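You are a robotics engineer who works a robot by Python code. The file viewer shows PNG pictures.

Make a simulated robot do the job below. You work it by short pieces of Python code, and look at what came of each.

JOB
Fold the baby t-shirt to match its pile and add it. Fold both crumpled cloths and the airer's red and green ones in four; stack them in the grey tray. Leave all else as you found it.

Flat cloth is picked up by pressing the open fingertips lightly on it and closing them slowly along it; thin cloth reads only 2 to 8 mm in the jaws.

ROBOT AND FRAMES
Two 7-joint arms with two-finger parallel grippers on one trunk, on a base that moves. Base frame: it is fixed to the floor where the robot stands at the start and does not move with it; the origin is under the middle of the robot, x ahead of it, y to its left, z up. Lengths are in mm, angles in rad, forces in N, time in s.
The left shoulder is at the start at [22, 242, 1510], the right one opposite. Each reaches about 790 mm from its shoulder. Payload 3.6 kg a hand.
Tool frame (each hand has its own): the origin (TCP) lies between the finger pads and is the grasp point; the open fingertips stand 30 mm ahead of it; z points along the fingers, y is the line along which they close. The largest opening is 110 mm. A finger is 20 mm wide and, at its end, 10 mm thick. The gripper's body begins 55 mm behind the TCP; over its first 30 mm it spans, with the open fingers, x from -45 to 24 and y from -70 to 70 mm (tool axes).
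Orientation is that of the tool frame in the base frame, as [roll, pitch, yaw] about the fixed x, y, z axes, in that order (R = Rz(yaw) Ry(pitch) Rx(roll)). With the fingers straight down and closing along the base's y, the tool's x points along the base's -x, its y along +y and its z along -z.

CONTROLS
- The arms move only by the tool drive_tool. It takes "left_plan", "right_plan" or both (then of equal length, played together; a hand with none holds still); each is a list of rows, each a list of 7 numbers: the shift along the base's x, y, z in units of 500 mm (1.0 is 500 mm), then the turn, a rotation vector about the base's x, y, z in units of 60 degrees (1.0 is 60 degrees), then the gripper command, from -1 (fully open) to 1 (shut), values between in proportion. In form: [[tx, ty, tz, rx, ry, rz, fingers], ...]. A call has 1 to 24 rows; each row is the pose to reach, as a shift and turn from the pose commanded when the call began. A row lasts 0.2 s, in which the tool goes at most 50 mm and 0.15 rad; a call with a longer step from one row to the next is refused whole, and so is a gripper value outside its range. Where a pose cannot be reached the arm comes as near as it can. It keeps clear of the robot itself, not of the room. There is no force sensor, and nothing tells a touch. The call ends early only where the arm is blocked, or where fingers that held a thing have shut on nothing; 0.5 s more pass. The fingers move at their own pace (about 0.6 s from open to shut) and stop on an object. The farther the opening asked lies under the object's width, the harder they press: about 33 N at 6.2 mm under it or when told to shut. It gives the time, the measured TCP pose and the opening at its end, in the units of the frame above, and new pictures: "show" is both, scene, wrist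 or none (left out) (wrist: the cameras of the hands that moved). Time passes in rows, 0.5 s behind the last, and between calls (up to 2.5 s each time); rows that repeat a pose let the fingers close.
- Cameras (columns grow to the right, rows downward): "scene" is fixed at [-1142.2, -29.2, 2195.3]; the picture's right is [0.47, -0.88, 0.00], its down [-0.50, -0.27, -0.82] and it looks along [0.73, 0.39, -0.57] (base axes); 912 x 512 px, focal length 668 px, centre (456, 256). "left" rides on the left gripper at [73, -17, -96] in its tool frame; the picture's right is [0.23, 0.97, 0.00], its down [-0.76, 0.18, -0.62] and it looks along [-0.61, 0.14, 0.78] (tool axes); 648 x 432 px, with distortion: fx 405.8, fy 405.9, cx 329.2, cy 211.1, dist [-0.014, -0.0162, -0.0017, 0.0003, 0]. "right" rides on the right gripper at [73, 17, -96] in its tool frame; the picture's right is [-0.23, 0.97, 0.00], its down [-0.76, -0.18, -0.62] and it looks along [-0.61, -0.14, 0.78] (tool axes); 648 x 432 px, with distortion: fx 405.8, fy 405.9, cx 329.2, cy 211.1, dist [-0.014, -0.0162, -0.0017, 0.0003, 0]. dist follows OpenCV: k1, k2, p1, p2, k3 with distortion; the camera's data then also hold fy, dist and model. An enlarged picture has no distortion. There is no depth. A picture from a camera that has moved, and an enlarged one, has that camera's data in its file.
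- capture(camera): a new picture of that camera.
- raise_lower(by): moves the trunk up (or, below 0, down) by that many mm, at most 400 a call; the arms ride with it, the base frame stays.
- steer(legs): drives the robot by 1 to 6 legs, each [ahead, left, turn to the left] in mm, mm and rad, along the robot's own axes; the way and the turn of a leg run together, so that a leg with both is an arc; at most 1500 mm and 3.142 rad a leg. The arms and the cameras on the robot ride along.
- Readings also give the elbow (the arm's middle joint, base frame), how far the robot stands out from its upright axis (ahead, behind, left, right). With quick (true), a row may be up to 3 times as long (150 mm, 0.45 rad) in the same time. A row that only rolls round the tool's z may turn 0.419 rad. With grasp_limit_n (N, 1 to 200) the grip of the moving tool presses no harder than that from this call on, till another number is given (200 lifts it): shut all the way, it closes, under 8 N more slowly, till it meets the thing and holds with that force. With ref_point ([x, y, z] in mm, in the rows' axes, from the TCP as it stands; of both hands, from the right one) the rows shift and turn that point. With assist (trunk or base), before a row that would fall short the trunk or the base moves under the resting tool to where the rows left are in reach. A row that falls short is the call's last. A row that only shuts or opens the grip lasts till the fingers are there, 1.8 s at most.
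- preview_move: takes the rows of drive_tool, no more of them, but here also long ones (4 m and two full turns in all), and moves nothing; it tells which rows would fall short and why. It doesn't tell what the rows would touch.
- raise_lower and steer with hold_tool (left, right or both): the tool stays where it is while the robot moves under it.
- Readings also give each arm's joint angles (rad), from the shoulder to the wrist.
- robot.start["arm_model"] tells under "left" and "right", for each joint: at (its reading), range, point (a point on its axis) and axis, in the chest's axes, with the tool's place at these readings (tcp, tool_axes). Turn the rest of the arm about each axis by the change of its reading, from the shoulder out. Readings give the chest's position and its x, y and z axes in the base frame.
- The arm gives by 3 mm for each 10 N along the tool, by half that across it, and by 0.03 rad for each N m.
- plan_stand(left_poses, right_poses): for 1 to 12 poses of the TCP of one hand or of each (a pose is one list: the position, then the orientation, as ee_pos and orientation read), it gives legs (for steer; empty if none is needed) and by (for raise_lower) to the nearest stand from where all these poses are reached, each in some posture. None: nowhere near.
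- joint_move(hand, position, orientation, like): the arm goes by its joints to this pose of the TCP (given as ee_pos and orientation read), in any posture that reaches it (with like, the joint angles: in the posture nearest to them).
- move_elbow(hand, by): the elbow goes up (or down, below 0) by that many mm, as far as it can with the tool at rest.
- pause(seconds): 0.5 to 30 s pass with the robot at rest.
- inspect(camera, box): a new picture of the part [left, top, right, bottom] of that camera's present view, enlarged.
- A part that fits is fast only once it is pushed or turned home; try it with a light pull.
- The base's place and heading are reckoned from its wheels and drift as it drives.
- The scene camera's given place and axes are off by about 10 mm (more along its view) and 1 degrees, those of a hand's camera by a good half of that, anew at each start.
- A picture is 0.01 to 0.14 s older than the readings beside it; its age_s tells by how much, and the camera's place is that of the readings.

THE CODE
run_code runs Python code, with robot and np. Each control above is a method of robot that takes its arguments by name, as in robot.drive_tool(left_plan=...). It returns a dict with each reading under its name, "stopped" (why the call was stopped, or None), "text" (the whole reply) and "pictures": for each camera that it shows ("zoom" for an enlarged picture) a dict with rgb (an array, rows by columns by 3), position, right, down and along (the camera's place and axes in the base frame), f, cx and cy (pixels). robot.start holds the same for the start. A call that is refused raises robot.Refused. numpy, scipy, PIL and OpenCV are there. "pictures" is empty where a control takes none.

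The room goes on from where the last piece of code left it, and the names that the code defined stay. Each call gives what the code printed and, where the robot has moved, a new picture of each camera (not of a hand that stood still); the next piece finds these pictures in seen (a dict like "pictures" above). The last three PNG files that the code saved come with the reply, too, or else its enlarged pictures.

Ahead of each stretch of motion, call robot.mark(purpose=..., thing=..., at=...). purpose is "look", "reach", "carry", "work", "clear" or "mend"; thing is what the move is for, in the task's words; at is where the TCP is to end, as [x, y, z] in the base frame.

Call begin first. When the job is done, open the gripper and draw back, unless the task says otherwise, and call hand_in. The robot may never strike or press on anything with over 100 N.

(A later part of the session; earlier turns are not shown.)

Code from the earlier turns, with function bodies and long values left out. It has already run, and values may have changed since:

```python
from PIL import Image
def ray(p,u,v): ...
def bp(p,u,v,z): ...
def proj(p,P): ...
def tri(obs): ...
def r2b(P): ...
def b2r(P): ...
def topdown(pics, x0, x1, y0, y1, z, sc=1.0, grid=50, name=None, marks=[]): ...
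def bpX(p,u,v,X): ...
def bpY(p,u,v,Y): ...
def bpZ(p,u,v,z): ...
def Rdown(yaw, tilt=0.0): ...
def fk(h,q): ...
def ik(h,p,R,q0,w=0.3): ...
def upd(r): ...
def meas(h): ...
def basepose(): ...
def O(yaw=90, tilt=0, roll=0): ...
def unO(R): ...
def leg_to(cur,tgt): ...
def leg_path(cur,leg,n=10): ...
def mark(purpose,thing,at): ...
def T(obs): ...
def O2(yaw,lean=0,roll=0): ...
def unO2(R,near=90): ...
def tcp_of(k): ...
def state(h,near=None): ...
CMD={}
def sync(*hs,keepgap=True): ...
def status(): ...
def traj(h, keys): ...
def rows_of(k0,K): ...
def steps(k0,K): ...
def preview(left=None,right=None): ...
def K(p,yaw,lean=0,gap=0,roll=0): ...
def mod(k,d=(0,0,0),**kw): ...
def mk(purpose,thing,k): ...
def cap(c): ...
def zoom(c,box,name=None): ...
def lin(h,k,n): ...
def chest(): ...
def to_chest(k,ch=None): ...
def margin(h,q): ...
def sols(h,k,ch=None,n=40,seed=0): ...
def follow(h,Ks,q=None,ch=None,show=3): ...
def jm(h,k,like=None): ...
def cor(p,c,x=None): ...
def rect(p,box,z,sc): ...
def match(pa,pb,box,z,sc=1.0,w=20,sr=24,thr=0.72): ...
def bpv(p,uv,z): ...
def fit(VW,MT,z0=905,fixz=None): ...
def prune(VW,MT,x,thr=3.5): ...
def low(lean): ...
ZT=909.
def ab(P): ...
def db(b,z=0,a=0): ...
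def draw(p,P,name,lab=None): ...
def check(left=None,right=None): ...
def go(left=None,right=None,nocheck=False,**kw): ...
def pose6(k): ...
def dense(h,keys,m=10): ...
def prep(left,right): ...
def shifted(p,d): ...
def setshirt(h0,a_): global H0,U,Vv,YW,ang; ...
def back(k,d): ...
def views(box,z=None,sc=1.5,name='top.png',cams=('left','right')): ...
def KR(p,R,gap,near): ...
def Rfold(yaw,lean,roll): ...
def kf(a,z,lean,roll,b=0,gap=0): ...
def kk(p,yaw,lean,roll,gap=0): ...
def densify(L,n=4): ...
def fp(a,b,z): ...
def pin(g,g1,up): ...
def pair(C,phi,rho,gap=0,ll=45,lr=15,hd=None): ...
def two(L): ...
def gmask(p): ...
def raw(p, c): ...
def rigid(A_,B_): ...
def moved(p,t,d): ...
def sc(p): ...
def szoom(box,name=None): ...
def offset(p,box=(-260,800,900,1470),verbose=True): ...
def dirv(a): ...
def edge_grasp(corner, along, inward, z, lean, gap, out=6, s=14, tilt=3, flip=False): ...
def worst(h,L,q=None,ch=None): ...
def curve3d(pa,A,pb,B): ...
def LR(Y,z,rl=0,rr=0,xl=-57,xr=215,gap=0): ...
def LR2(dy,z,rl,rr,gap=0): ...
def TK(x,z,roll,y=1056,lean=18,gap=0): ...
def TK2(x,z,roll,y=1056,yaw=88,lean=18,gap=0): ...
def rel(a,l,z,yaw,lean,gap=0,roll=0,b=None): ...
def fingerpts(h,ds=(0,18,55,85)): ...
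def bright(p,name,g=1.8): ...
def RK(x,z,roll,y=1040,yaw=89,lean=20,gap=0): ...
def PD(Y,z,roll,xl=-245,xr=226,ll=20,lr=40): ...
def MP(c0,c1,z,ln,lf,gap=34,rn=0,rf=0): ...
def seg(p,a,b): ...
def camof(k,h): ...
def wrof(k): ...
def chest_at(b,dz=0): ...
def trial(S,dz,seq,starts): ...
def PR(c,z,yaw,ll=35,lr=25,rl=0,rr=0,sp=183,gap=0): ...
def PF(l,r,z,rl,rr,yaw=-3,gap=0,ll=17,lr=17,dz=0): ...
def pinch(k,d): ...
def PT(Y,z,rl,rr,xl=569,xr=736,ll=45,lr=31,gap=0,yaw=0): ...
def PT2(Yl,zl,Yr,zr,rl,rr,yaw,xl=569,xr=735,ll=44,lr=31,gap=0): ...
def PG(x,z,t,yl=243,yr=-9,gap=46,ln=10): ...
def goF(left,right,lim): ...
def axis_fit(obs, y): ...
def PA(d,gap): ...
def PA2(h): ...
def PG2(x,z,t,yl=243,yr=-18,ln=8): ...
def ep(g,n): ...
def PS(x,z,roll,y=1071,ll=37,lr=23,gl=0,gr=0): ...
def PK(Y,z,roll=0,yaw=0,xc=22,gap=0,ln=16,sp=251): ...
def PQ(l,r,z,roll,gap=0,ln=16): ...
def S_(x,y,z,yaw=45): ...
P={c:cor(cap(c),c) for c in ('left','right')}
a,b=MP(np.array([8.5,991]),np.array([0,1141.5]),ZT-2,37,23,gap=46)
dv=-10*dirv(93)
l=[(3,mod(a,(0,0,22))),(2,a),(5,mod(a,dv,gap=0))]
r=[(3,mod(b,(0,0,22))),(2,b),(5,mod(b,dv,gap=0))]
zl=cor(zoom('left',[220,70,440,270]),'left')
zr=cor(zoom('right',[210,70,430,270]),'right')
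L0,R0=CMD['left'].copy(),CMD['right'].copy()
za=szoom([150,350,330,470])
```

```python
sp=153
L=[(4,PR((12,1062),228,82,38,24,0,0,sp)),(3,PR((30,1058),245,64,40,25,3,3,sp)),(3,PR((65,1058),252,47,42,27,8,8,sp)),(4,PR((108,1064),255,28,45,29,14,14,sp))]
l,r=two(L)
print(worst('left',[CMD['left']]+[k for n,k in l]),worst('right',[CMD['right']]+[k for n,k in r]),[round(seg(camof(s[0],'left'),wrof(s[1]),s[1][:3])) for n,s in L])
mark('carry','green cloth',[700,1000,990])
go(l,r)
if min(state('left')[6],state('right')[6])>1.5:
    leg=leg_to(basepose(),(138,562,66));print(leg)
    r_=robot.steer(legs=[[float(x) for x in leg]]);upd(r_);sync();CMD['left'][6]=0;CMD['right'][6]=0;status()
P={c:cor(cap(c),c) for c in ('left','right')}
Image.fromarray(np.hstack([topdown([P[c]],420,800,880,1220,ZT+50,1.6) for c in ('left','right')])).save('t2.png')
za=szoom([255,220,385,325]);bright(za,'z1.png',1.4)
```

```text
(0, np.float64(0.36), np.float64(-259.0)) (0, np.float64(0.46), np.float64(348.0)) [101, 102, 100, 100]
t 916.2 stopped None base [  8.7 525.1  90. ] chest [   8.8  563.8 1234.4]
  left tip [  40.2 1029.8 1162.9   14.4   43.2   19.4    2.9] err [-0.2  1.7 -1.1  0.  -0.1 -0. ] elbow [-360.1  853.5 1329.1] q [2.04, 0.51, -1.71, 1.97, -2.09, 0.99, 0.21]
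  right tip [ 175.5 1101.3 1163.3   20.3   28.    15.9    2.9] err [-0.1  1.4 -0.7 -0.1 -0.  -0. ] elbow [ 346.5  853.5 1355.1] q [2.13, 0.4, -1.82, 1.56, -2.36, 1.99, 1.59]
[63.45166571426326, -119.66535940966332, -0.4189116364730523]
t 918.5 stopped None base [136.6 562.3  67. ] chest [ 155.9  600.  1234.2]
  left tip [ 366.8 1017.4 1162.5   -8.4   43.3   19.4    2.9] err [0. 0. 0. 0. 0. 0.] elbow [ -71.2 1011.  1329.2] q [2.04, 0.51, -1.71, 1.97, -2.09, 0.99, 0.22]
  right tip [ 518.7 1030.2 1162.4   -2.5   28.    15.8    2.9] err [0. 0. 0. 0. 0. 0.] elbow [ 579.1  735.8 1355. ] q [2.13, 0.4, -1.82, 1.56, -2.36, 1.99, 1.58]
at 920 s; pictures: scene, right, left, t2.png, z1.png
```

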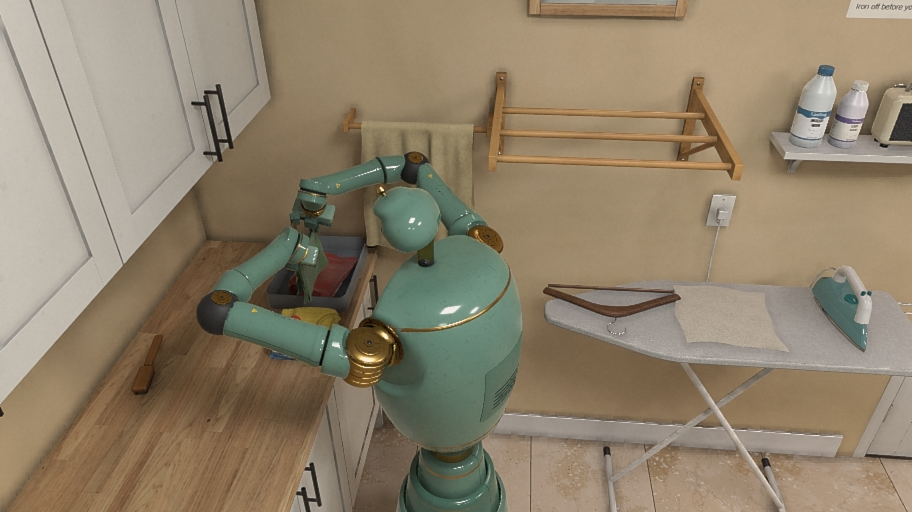

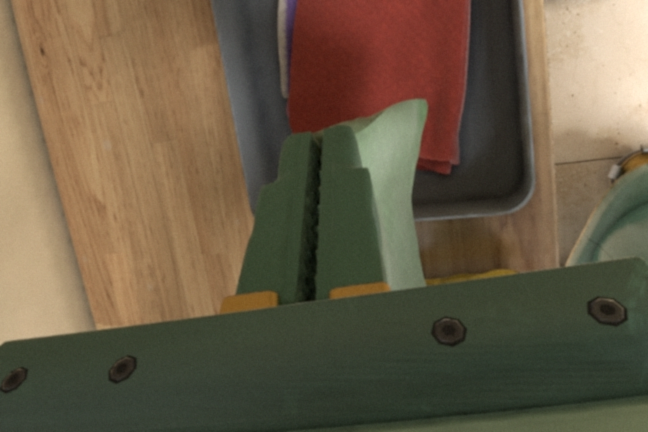

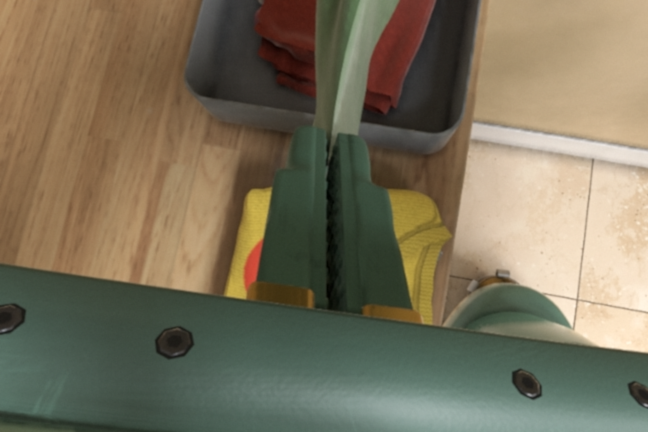

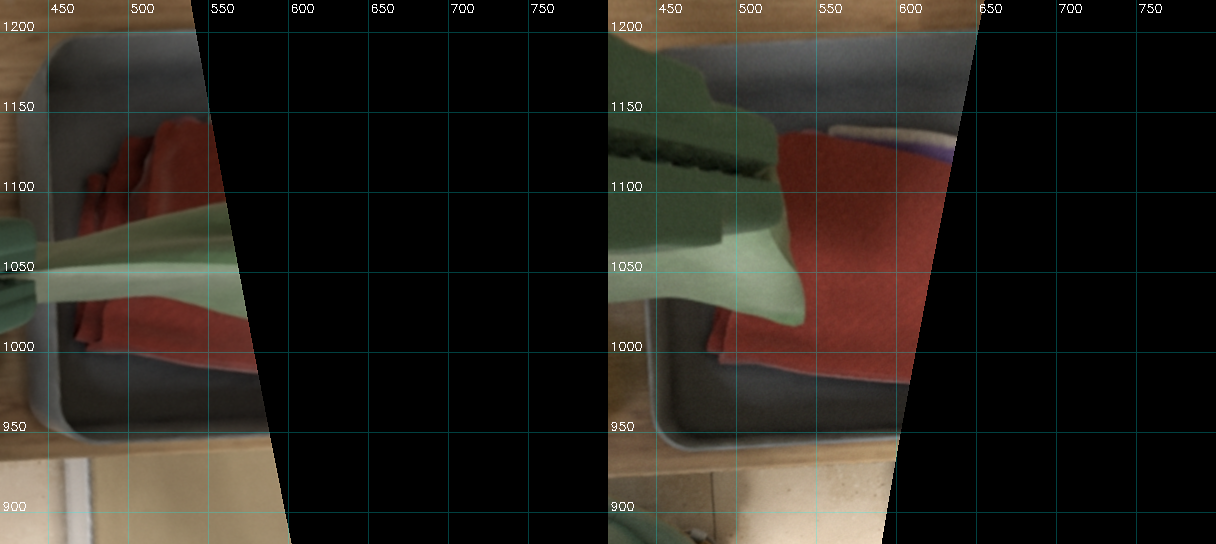

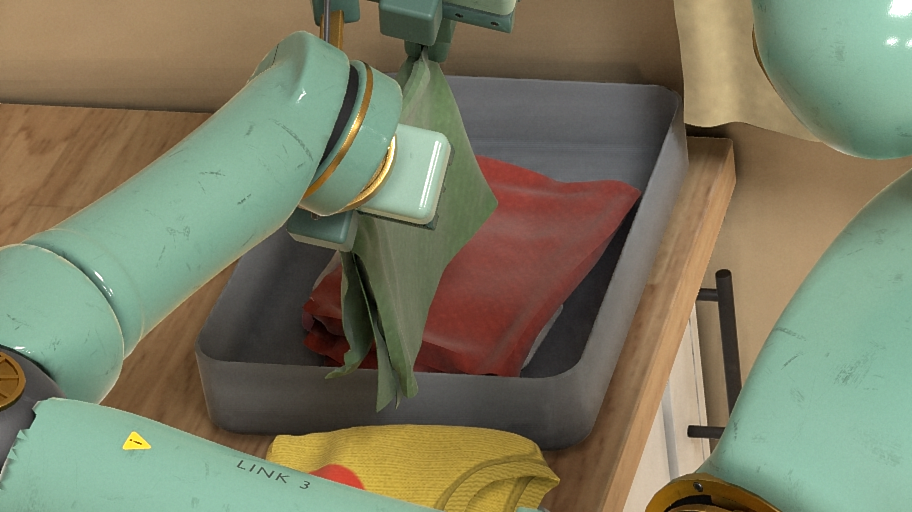

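```python
import inspect as _i
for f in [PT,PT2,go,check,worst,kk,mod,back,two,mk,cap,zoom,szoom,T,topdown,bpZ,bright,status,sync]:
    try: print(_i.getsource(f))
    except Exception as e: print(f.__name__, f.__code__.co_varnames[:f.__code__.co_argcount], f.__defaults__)
status()
print(CMD)
```

```text
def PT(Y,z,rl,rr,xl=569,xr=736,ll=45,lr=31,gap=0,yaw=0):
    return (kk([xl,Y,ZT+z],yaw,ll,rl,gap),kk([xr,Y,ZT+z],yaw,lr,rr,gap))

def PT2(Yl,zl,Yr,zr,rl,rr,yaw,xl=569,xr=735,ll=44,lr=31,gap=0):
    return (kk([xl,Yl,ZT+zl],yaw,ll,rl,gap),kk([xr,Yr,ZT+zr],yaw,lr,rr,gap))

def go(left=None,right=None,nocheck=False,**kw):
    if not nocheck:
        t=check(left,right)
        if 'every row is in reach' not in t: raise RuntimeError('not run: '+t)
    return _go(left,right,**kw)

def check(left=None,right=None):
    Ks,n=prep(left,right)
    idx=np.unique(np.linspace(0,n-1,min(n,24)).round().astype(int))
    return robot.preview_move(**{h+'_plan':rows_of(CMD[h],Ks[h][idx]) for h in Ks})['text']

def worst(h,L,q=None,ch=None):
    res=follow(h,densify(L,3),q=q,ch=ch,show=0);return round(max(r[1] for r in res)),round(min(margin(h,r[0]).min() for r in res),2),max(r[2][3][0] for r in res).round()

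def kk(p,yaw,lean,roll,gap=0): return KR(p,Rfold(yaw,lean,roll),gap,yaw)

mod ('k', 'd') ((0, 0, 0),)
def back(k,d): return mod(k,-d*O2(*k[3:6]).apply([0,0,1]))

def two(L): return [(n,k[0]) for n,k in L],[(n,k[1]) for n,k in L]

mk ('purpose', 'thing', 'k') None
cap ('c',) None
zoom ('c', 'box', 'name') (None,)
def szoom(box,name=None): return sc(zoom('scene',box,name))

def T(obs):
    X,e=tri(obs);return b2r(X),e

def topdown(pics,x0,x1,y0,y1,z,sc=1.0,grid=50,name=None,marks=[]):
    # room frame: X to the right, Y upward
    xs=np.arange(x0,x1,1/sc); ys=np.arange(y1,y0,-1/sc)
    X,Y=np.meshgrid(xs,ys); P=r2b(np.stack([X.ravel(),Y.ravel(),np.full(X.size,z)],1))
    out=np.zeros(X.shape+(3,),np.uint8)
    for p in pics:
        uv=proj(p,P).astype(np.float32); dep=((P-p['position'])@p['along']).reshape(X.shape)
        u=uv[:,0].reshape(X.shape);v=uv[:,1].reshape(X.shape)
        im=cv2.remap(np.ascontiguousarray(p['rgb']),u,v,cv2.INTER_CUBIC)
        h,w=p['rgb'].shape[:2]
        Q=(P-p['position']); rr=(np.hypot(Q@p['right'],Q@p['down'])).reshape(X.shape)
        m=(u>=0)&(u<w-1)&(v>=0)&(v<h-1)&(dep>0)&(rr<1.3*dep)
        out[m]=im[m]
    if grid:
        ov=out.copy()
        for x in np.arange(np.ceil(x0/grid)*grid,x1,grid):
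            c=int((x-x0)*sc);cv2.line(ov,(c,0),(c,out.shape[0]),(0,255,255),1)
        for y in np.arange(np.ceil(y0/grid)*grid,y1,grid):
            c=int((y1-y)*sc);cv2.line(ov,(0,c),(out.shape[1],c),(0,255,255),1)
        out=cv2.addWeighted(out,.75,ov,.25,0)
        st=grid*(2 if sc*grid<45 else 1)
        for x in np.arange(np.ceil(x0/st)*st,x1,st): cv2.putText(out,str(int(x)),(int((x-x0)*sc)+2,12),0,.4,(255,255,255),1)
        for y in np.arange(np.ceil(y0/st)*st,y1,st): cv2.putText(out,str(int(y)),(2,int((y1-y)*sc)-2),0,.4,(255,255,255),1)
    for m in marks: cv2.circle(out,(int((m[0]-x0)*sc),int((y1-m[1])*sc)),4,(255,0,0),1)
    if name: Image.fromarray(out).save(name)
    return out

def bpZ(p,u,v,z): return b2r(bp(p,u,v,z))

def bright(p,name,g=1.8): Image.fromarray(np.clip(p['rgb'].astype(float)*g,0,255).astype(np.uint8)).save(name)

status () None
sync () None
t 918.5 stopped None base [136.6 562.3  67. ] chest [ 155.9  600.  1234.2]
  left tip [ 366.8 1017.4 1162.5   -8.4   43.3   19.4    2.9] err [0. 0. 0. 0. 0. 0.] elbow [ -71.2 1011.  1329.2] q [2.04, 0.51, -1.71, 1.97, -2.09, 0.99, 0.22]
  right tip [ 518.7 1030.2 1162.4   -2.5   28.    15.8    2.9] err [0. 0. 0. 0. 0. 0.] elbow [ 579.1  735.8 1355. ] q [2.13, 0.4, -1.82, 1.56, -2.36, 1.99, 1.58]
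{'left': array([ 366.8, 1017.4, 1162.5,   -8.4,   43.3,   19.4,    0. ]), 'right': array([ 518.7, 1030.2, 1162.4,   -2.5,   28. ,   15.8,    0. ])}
at 920 s; pictures: none, as the robot has not moved
```

```python
pl=cap('left');pr=cap('right');ps=cap('scene')
bright(pl,'a.png',1.3);bright(pr,'b.png',1.3)
szoom([235,190,405,335],'c.png')
```

```text
at 920 s; pictures: a.png, b.png, c.png
```

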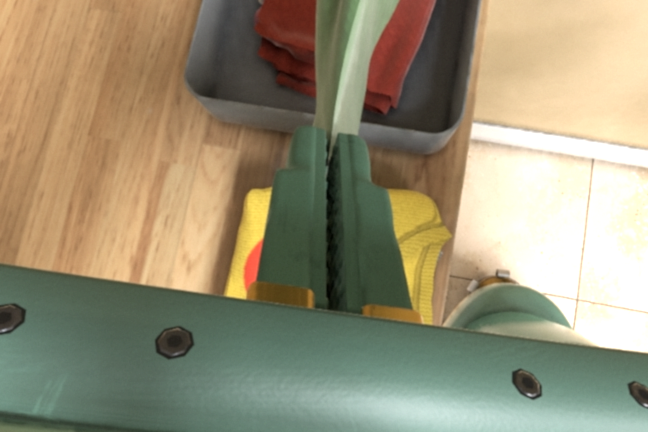

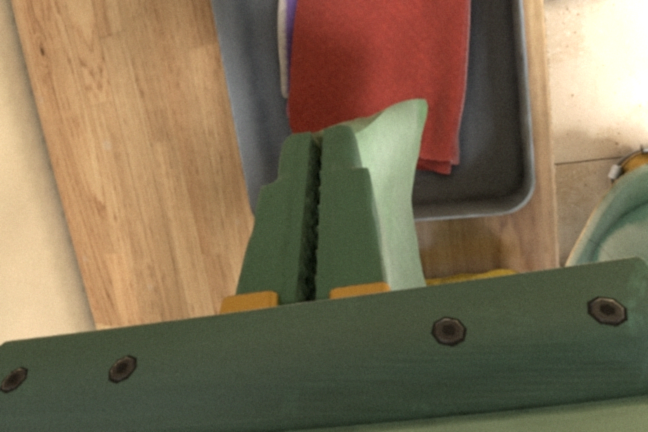

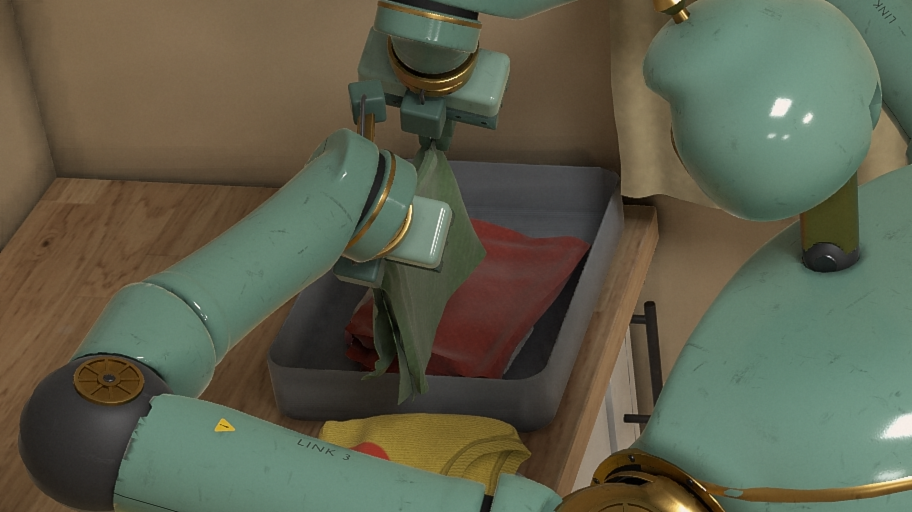

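```python
def PG(Y,z,rl,rr,yaw=-6,xc=628,ll=45,lr=30,gap=0,sp=153,dz=0):
    a=np.radians(yaw);d=np.array([np.cos(a),np.sin(a)])*sp/2
    return (kk([xc-d[0],Y-d[1],ZT+z+dz],yaw,ll,rl,gap),kk([xc+d[0],Y+d[1],ZT+z-dz],yaw,lr,rr,gap))
A1=PG(1075,250,20,20,yaw=0,xc=530)
A2=PG(1132,215,28,28)
A3=PG(1132,185,28,28)
A4=PG(1092,178,24,22)
A5=PG(1045,140,16,10)
A6=PG(1012,95,10,2)
A7=PG(1000,60,6,-4)
L=[A1,A2,A3,A4,A5,A6,A7]
for i,h in enumerate(['left','right']):
    print(h,worst(h,[CMD[h]]+[k[i] for k in L]))
print(check(*two([(4,k) for k in L][:2])))
print(check(*two([(3,k) for k in L])))
for k in L: print(np.round(k[0]),np.round(k[1]))
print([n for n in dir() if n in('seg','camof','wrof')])
```

```text
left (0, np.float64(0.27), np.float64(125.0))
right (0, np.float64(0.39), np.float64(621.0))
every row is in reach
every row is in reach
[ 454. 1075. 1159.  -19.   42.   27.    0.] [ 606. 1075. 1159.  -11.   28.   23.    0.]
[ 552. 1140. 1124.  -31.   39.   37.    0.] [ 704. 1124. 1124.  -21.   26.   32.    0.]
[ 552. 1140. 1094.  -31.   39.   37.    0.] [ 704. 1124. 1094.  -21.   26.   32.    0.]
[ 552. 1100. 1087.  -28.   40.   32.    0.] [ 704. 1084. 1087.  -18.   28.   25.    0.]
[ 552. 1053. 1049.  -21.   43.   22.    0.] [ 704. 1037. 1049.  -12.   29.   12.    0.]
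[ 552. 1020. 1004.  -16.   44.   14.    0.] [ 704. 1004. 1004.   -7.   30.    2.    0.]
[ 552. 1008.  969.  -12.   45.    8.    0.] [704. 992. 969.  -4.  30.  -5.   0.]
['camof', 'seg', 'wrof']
at 920 s; pictures: scene
```

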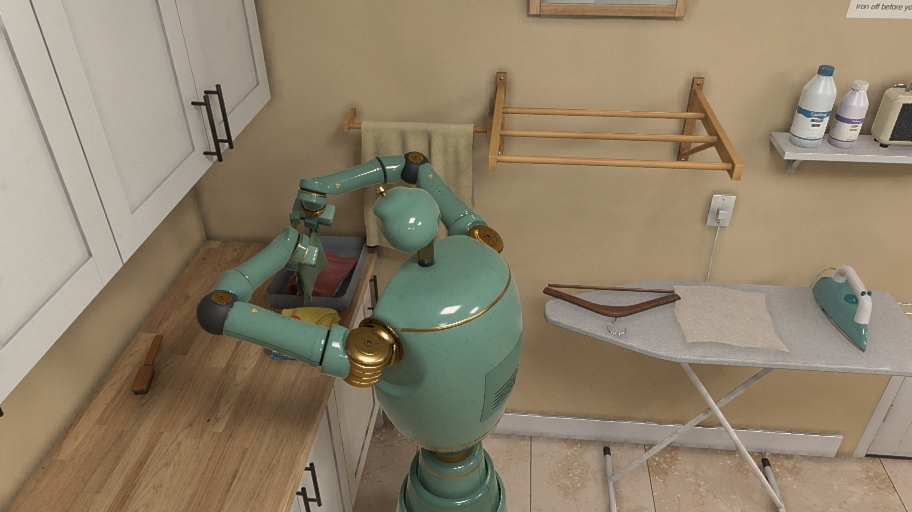

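```python
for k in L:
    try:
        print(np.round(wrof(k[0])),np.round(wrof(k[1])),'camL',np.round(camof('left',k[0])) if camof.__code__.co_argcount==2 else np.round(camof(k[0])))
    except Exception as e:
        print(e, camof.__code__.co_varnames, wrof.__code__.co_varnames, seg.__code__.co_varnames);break
res=follow('right',densify([CMD['right']]+[k[1] for k in L],2),show=0)
for r in res[::2]: print(np.round(r[2][3]),np.round(r[2][5]))
```

```text
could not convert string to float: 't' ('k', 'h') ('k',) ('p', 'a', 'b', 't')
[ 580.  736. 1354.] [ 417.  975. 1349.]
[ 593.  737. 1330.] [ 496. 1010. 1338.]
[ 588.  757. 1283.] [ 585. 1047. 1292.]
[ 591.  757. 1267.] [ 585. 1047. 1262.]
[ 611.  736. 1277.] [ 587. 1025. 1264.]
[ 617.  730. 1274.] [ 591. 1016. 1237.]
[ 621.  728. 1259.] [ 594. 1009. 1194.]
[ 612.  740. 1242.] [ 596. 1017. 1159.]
at 920 s; pictures: none, as the robot has not moved
```

```python
mk('carry','green cloth',A2[0])
r=go(*two([(6,A1),(8,A2)]))
status()
pl=cap('left');pr=cap('right');ps=cap('scene')
bright(pl,'a.png',1.4);bright(pr,'b.png',1.4)
szoom([255,190,405,325],'c.png')
```

```text
t 923.6 stopped None base [136.5 562.3  67.1] chest [ 154.7  599.7 1234.3]
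  left tip [ 550.7 1140.4 1124.3  -30.9   38.6   36.5    2.9] err [-1.2  0.4  0.3  0.3 -0.  -0.4] elbow [ 125.3  964.  1253.9] q [1.76, -0.14, -1.62, 0.71, -1.7, 0.81, -0.84]
  right tip [ 702.8 1123.9 1124.2  -20.8   26.3   31.3    2.9] err [-1.3 -0.1  0.2  0.4  0.1 -0.2] elbow [ 586.7  756.5 1283. ] q [1.87, 0.4, -1.76, 0.92, -2.46, 1.53, 1.55]
t 923.6 stopped None base [136.5 562.3  67.1] chest [ 154.7  599.7 1234.3]
  left tip [ 550.7 1140.4 1124.3  -30.9   38.6   36.5    2.9] err [-1.2  0.4  0.3  0.3 -0.  -0.4] elbow [ 125.3  964.  1253.9] q [1.76, -0.14, -1.62, 0.71, -1.7, 0.81, -0.84]
  right tip [ 702.8 1123.9 1124.2  -20.8   26.3   31.3    2.9] err [-1.3 -0.1  0.2  0.4  0.1 -0.2] elbow [ 586.7  756.5 1283. ] q [1.87, 0.4, -1.76, 0.92, -2.46, 1.53, 1.55]
at 926 s; pictures: scene, right, left, a.png, b.png, c.png
```

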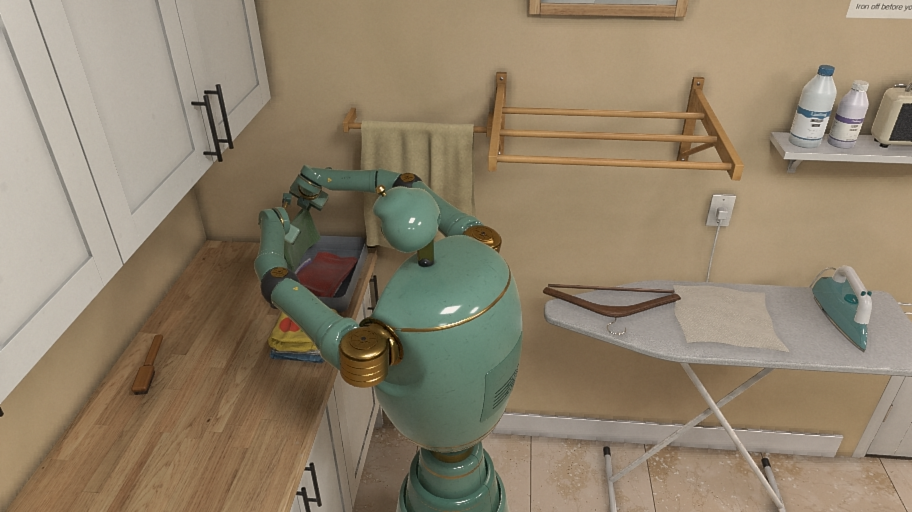

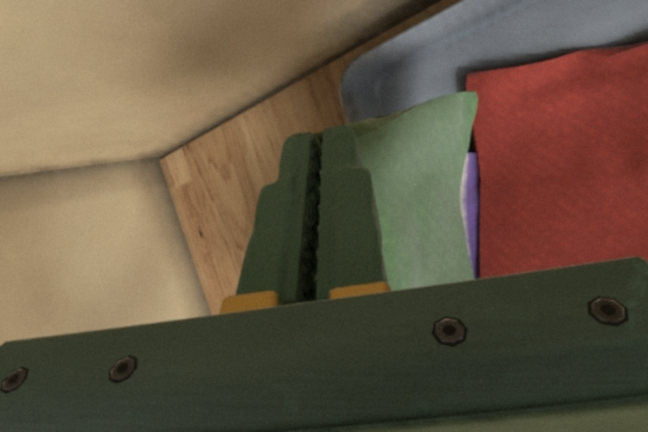

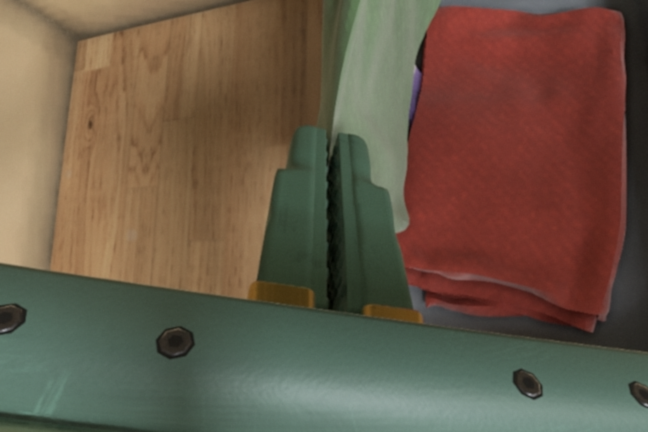

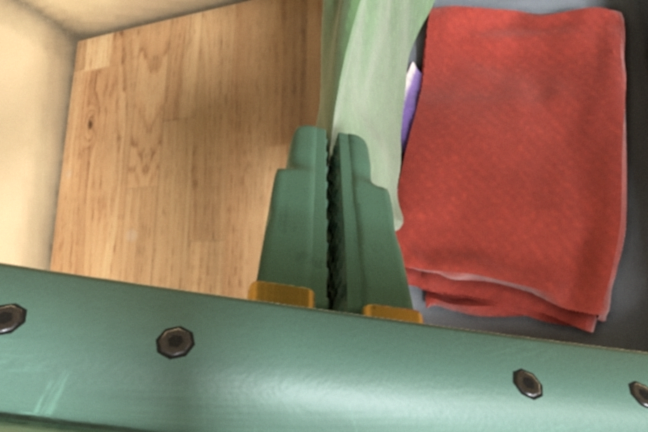

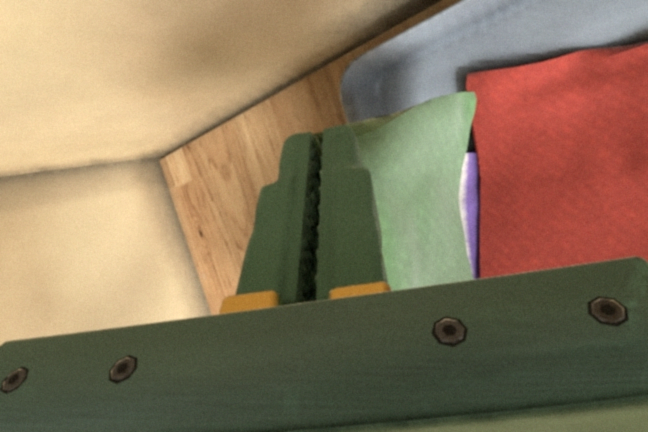

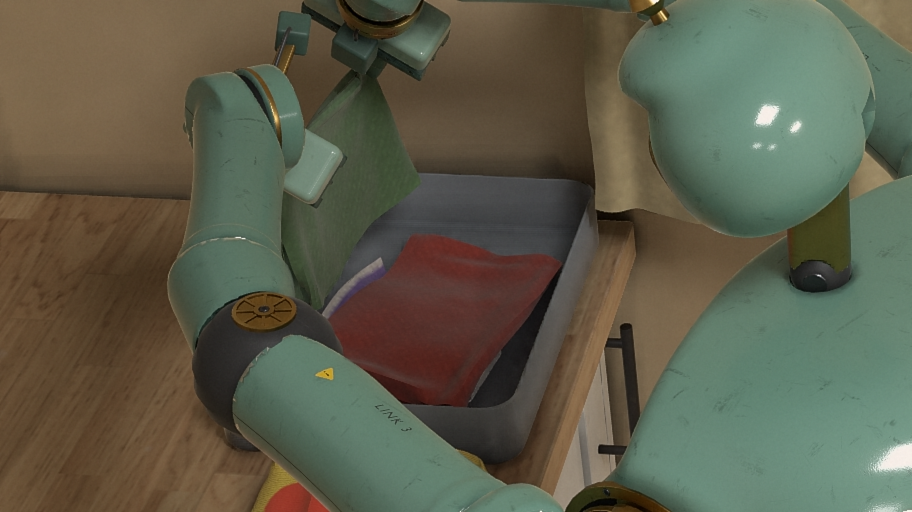

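```python
pz=szoom([255,190,405,325],'c.png')
print('green R corner',T([(pr,475,92),(pz,420,182)]))
print('green L corner',T([(pl,402,228),(pz,320,310)]))
print('red far-right',T([(pr,466,73),(pz,412,236),(pl,432,6)]))
print('red near-right',T([(pz,562,262),(pl,620,10)]))
print('red near-left',T([(pz,467,405),(pl,595,331)]))
for uv in [(432,6),(620,10),(595,331),(606,320),(398,235),(408,268),(425,305)]: print(uv,np.round(bpZ(pl,*uv,ZT+42)))
topdown([pl],430,820,900,1230,ZT+42,2.2,name='a.png');
```

```text
green R corner (array([ 721.9, 1083.7, 1007.2]), [15.1, 15.1])
green L corner (array([ 546.8, 1119.1,  990.6]), [14.6, 14.6])
red far-right (array([ 746.7, 1112. ,  928.3]), [9.5, 19.5, 10.4])
red near-right (array([746.2, 964.7, 903.3]), [10.6, 10.6])
red near-left (array([491.1, 992. , 938.4]), [20.2, 20.2])
(432, 6) [ 729. 1120.  951.]
(620, 10) [705. 989. 951.]
(595, 331) [ 483. 1014.  951.]
(606, 320) [ 491. 1007.  951.]
(398, 235) [ 542. 1142.  951.]
(408, 268) [ 518. 1134.  951.]
(425, 305) [ 492. 1121.  951.]
at 926 s; pictures: c.png, a.png
```

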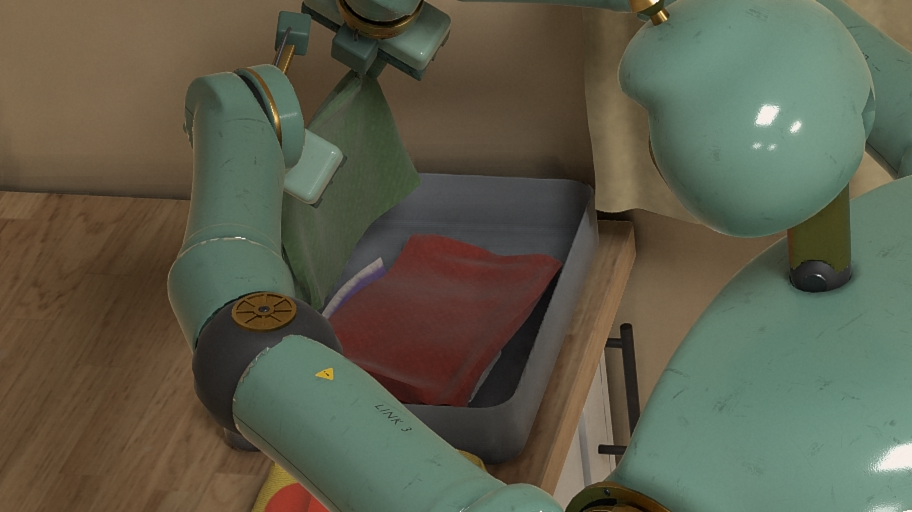

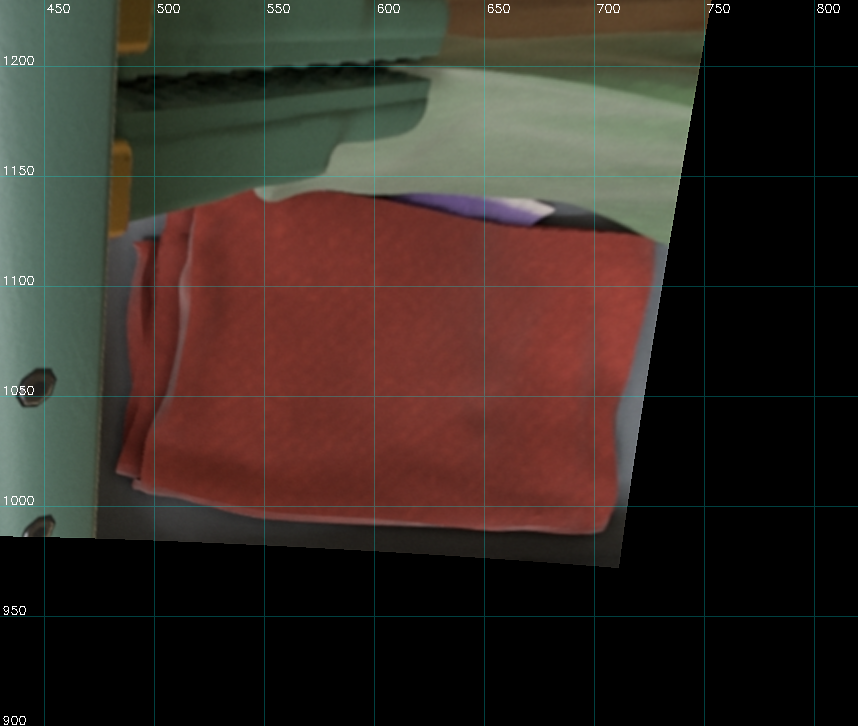

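```python
B1=PG(1152,200,28,28,yaw=-1,xc=626,dz=4)
B2=PG(1156,164,28,28,yaw=0,xc=626,dz=7)
B3=PG(1120,160,26,25,yaw=-3,xc=625,dz=5)
B4=PG(1085,152,22,20,yaw=-5,xc=624,dz=3)
L=[B1,B2,B3,B4]
for i,h in enumerate(['left','right']):
    print(h,worst(h,[CMD[h]]+[k[i] for k in L]))
print(check(*two([(3,k) for k in L])))
```

```text
left (0, np.float64(0.24), np.float64(132.0))
right (0, np.float64(0.39), np.float64(612.0))
every row is in reach
at 926 s; pictures: scene
```

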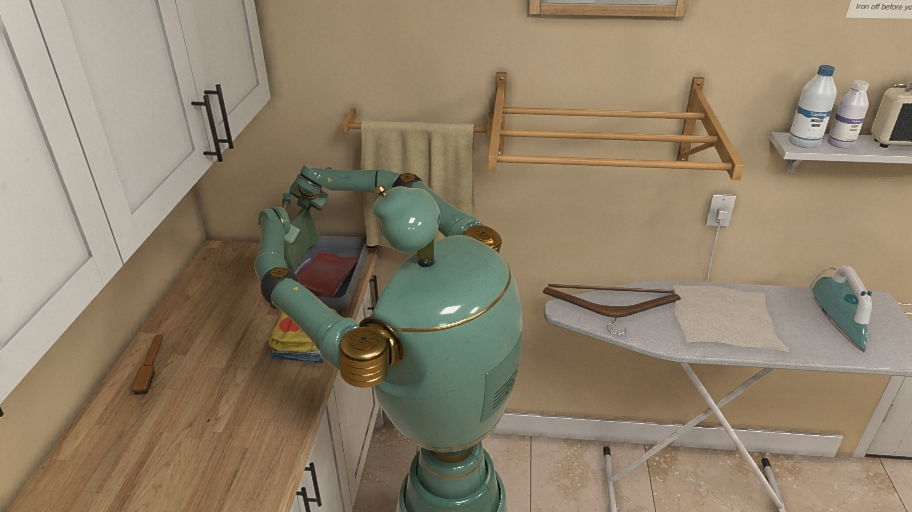

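```python
mk('carry','green cloth',B2[0])
r=go(*two([(4,B1),(4,B2)]))
pl=cap('left');pr=cap('right');ps=cap('scene')
pz=szoom([255,190,405,325],'c.png')
```

```text
t 927.9 stopped None base [136.5 562.3  67. ] chest [ 155.1  599.7 1234.4]
  left tip [ 548.8 1155.9 1080.   -25.5   38.8   37.1    2.9] err [-0.7 -0.1 -0.  -0.4  0.2  0.2] elbow [ 129.2  962.7 1233.1] q [1.69, -0.15, -1.69, 0.69, -1.8, 0.71, -0.65]
  right tip [ 701.1 1155.5 1066.6  -15.4   26.3   31.6    2.9] err [-1.4 -0.5  0.6 -0.2  0.1  0.1] elbow [ 566.7  778.  1244.1] q [1.73, 0.31, -1.7, 0.73, -2.43, 1.33, 1.5]
at 929 s; pictures: scene, right, left, c.png
```

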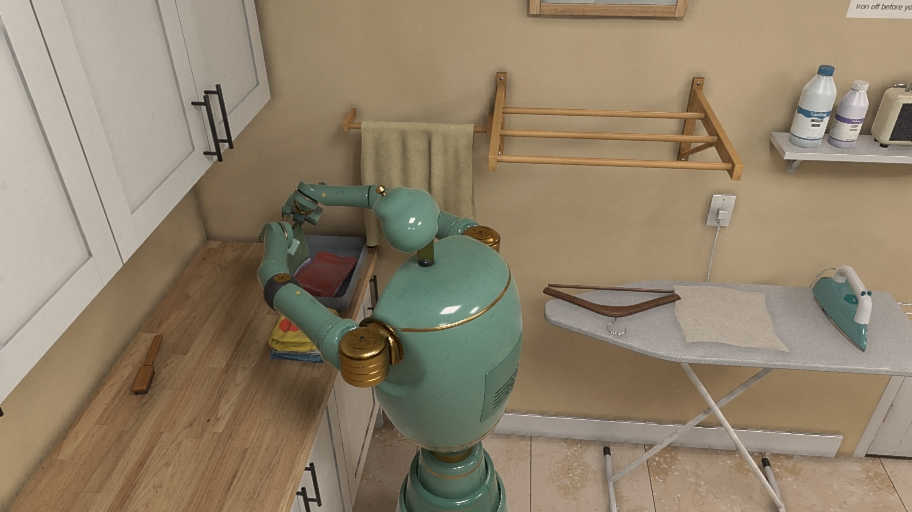

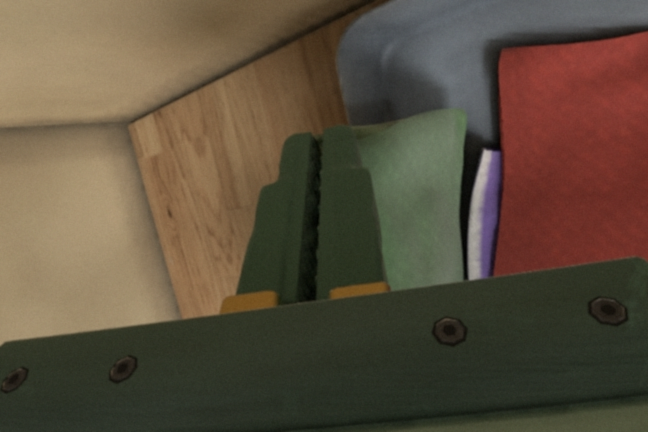

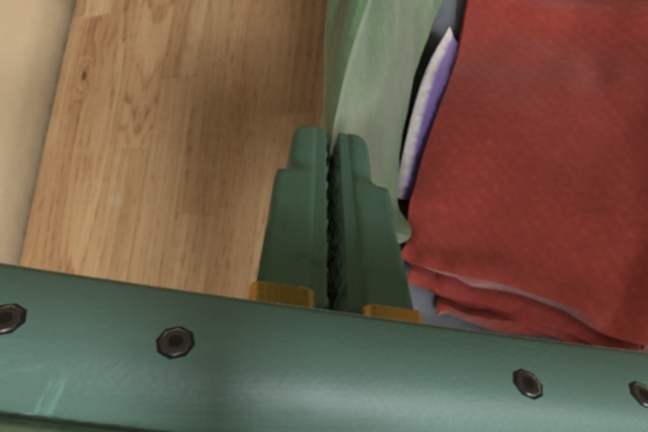

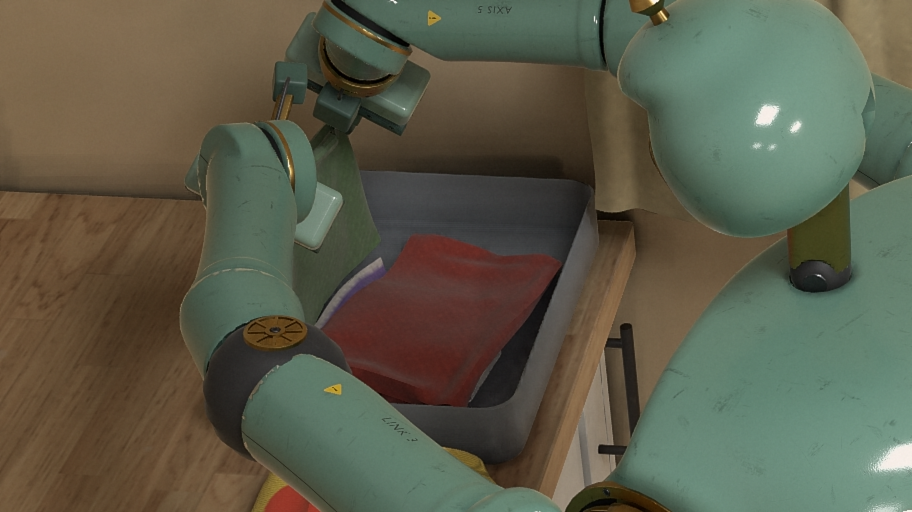

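```python
B3=PG(1120,160,26,25,yaw=-3,xc=625,dz=6)
B4=PG(1082,150,22,20,yaw=-5,xc=624,dz=4)
mk('carry','green cloth',B4[0])
r=go(*two([(4,B3),(4,B4)]))
pl=cap('left');pr=cap('right');ps=cap('scene')
pz=szoom([255,190,405,325],'c.png')
```

```text
t 930.8 stopped None base [136.5 562.3  67. ] chest [ 155.   599.8 1234.4]
  left tip [ 546.7 1088.1 1062.2  -25.4   40.7   29.6    2.9] err [-1.1 -0.6 -0.8  0.1 -0.2 -0.1] elbow [ 106.6  978.8 1236.1] q [1.7, -0.06, -1.72, 0.99, -1.85, 0.73, -0.46]
  right tip [ 699.4 1074.8 1055.4  -16.3   27.9   23.     2.9] err [-0.8 -0.5  0.4 -0.1 -0.1  0.2] elbow [ 615.7  732.1 1263. ] q [1.81, 0.52, -1.82, 1.16, -2.48, 1.59, 1.6]
at 931 s; pictures: scene, right, left, c.png
```

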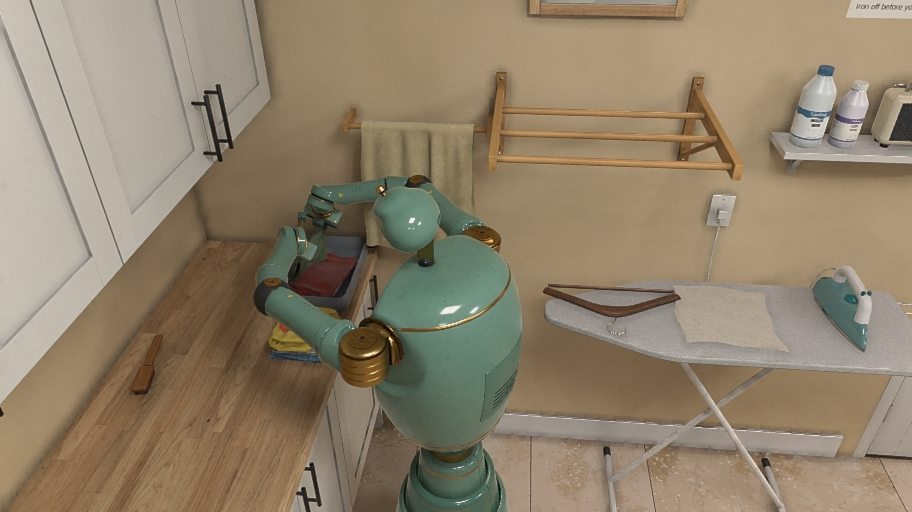

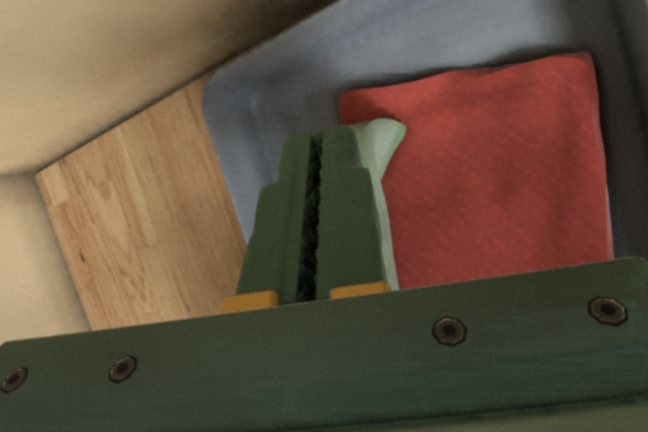

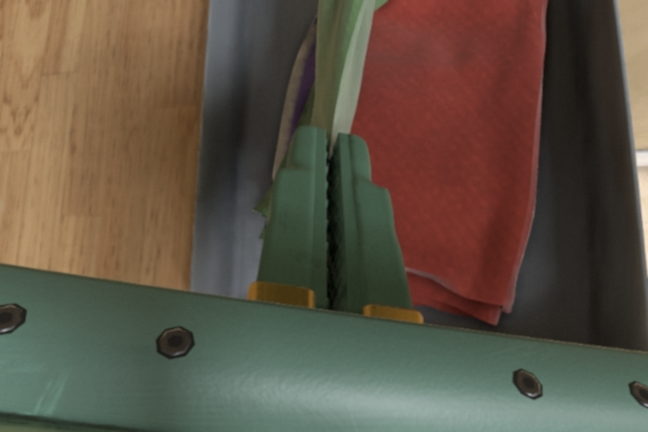

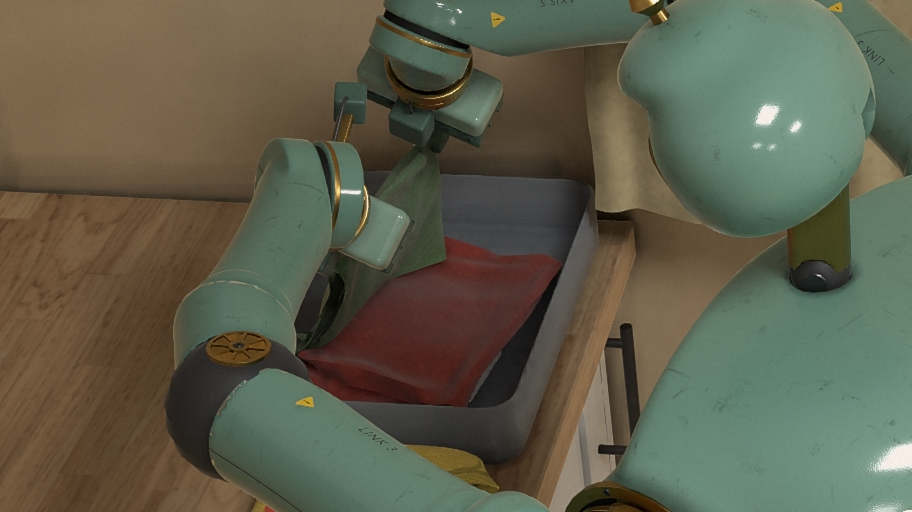

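```python
z1=zoom('right',[300,70,460,180],'a.png')
pz2=szoom([300,225,350,270],'b.png')
print(T([(pr,405,125),(pz,445,260)]))
print(T([(pr,339,93),(pl,432,6)]) if 0 else '')
for z in (30,40,50,60): print(z,np.round(bpZ(pr,405,125,ZT+z)),np.round(bpZ(pz,445,260,ZT+z)),np.round(bpZ(pr,339,93,ZT+z)))
```

```text
(array([ 710.4, 1065.2,  935.4]), [14.0, 14.0])

30 [ 708. 1079.  939.] [ 703. 1048.  939.] [ 740. 1115.  939.]
40 [ 708. 1076.  949.] [ 689. 1043.  949.] [ 739. 1111.  949.]
50 [ 707. 1073.  959.] [ 675. 1038.  959.] [ 737. 1106.  959.]
60 [ 707. 1070.  969.] [ 661. 1033.  969.] [ 735. 1102.  969.]
at 931 s; pictures: a.png, b.png
```

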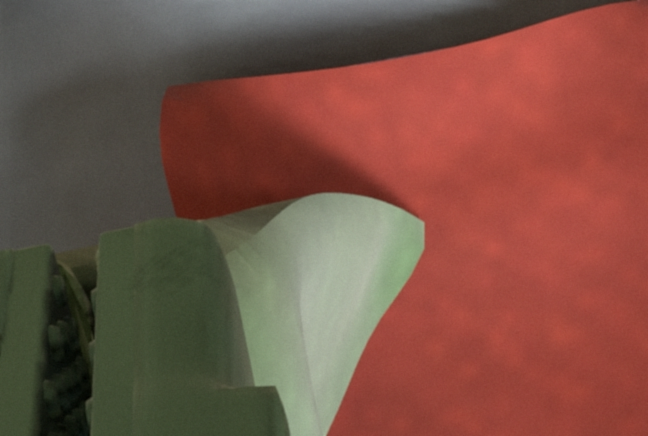

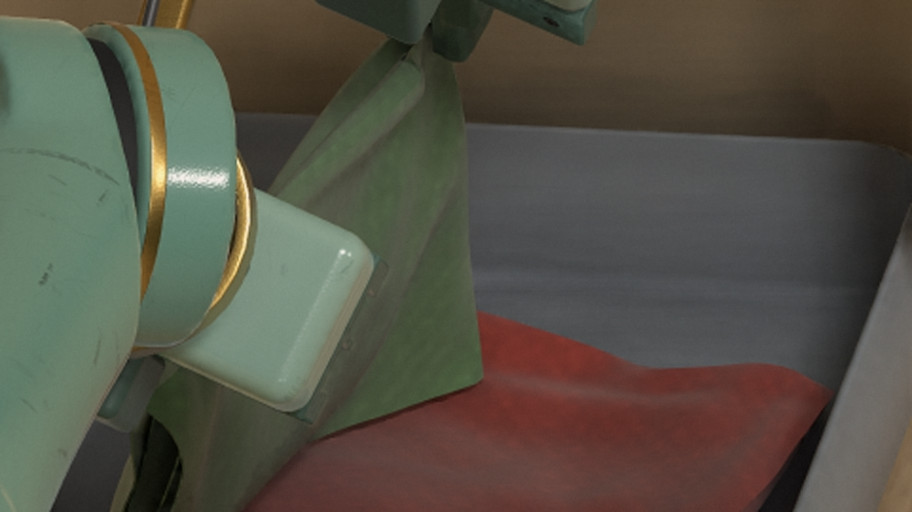

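```python
C1=PG(1118,164,26,25,yaw=-3,xc=627,dz=4)
C2=PG(1155,162,28,28,yaw=0,xc=629,dz=6)
C3=PG(1155,147,28,28,yaw=0,xc=630,dz=10)
mk('mend','green cloth',C3[0])
r=go(*two([(3,C1),(3,C2),(3,C3)]))
pl=cap('left');pr=cap('right');ps=cap('scene')
pz=szoom([255,190,405,325],'c.png')
```

```text
t 933.5 stopped None base [136.5 562.3  67. ] chest [ 154.9  599.9 1234.4]
  left tip [ 552.9 1154.6 1065.5  -25.4   38.7   37.     2.9] err [-0.6 -0.4 -0.5 -0.2  0.1  0. ] elbow [ 136.4  957.2 1224.1] q [1.66, -0.18, -1.69, 0.65, -1.79, 0.69, -0.66]
  right tip [ 705.1 1154.9 1046.2  -15.5   26.2   31.5    2.9] err [-1.4 -0.1  0.2 -0.3  0.  -0.1] elbow [ 566.9  778.  1231.9] q [1.69, 0.31, -1.69, 0.72, -2.44, 1.3, 1.52]
at 934 s; pictures: scene, right, left, c.png
```

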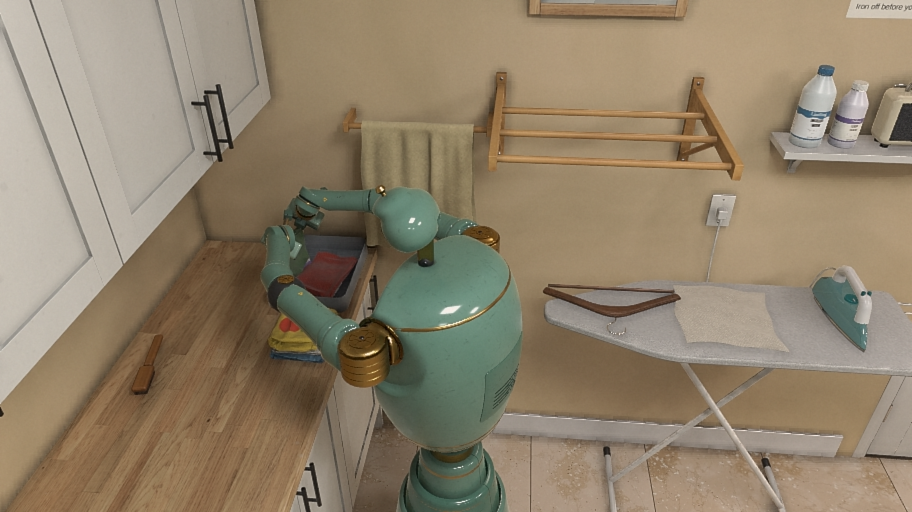

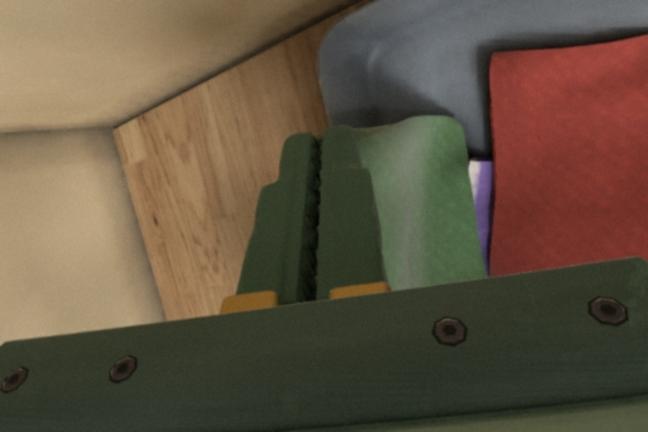

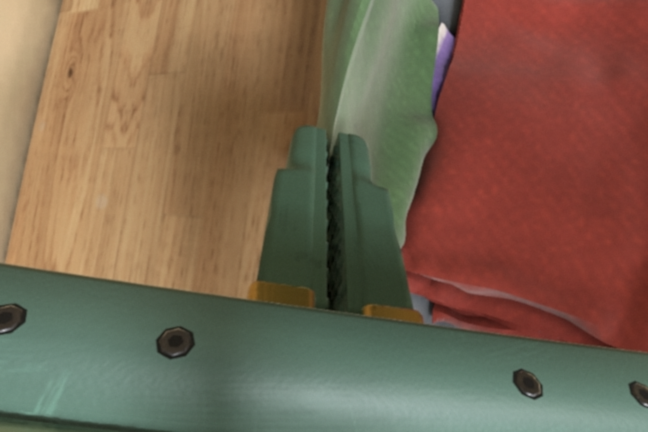

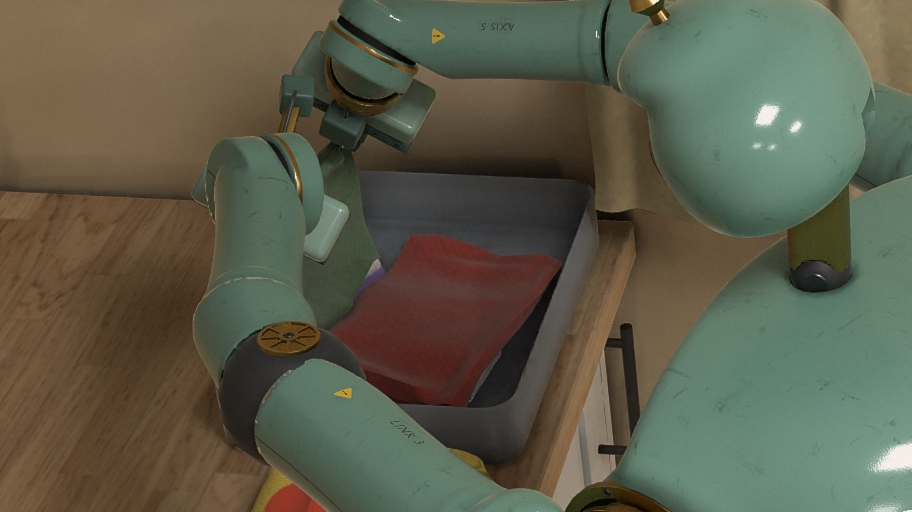

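```python
D1=PG(1120,147,26,25,yaw=-3,xc=629,dz=9)
D2=PG(1080,139,22,20,yaw=-5,xc=627,dz=8)
mk('carry','green cloth',D2[0])
r=go(*two([(4,D1),(4,D2)]))
pl=cap('left');pr=cap('right');ps=cap('scene')
pz=szoom([285,210,375,295],'c.png')
```

```text
t 935.6 stopped None base [136.6 562.3  67. ] chest [ 155.2  599.7 1234.4]
  left tip [ 550.3 1086.2 1056.   -25.4   41.    29.8    2.9] err [-0.5 -0.5 -0.   0.1  0.1  0. ] elbow [ 108.9  976.5 1231.9] q [1.69, -0.07, -1.72, 0.98, -1.86, 0.71, -0.44]
  right tip [ 702.8 1072.5 1040.1  -16.3   27.9   23.1    2.9] err [-0.4 -0.9  0.1 -0.1 -0.1  0.3] elbow [ 618.8  729.5 1254.1] q [1.78, 0.53, -1.81, 1.17, -2.5, 1.57, 1.62]
at 936 s; pictures: scene, right, left, c.png
```

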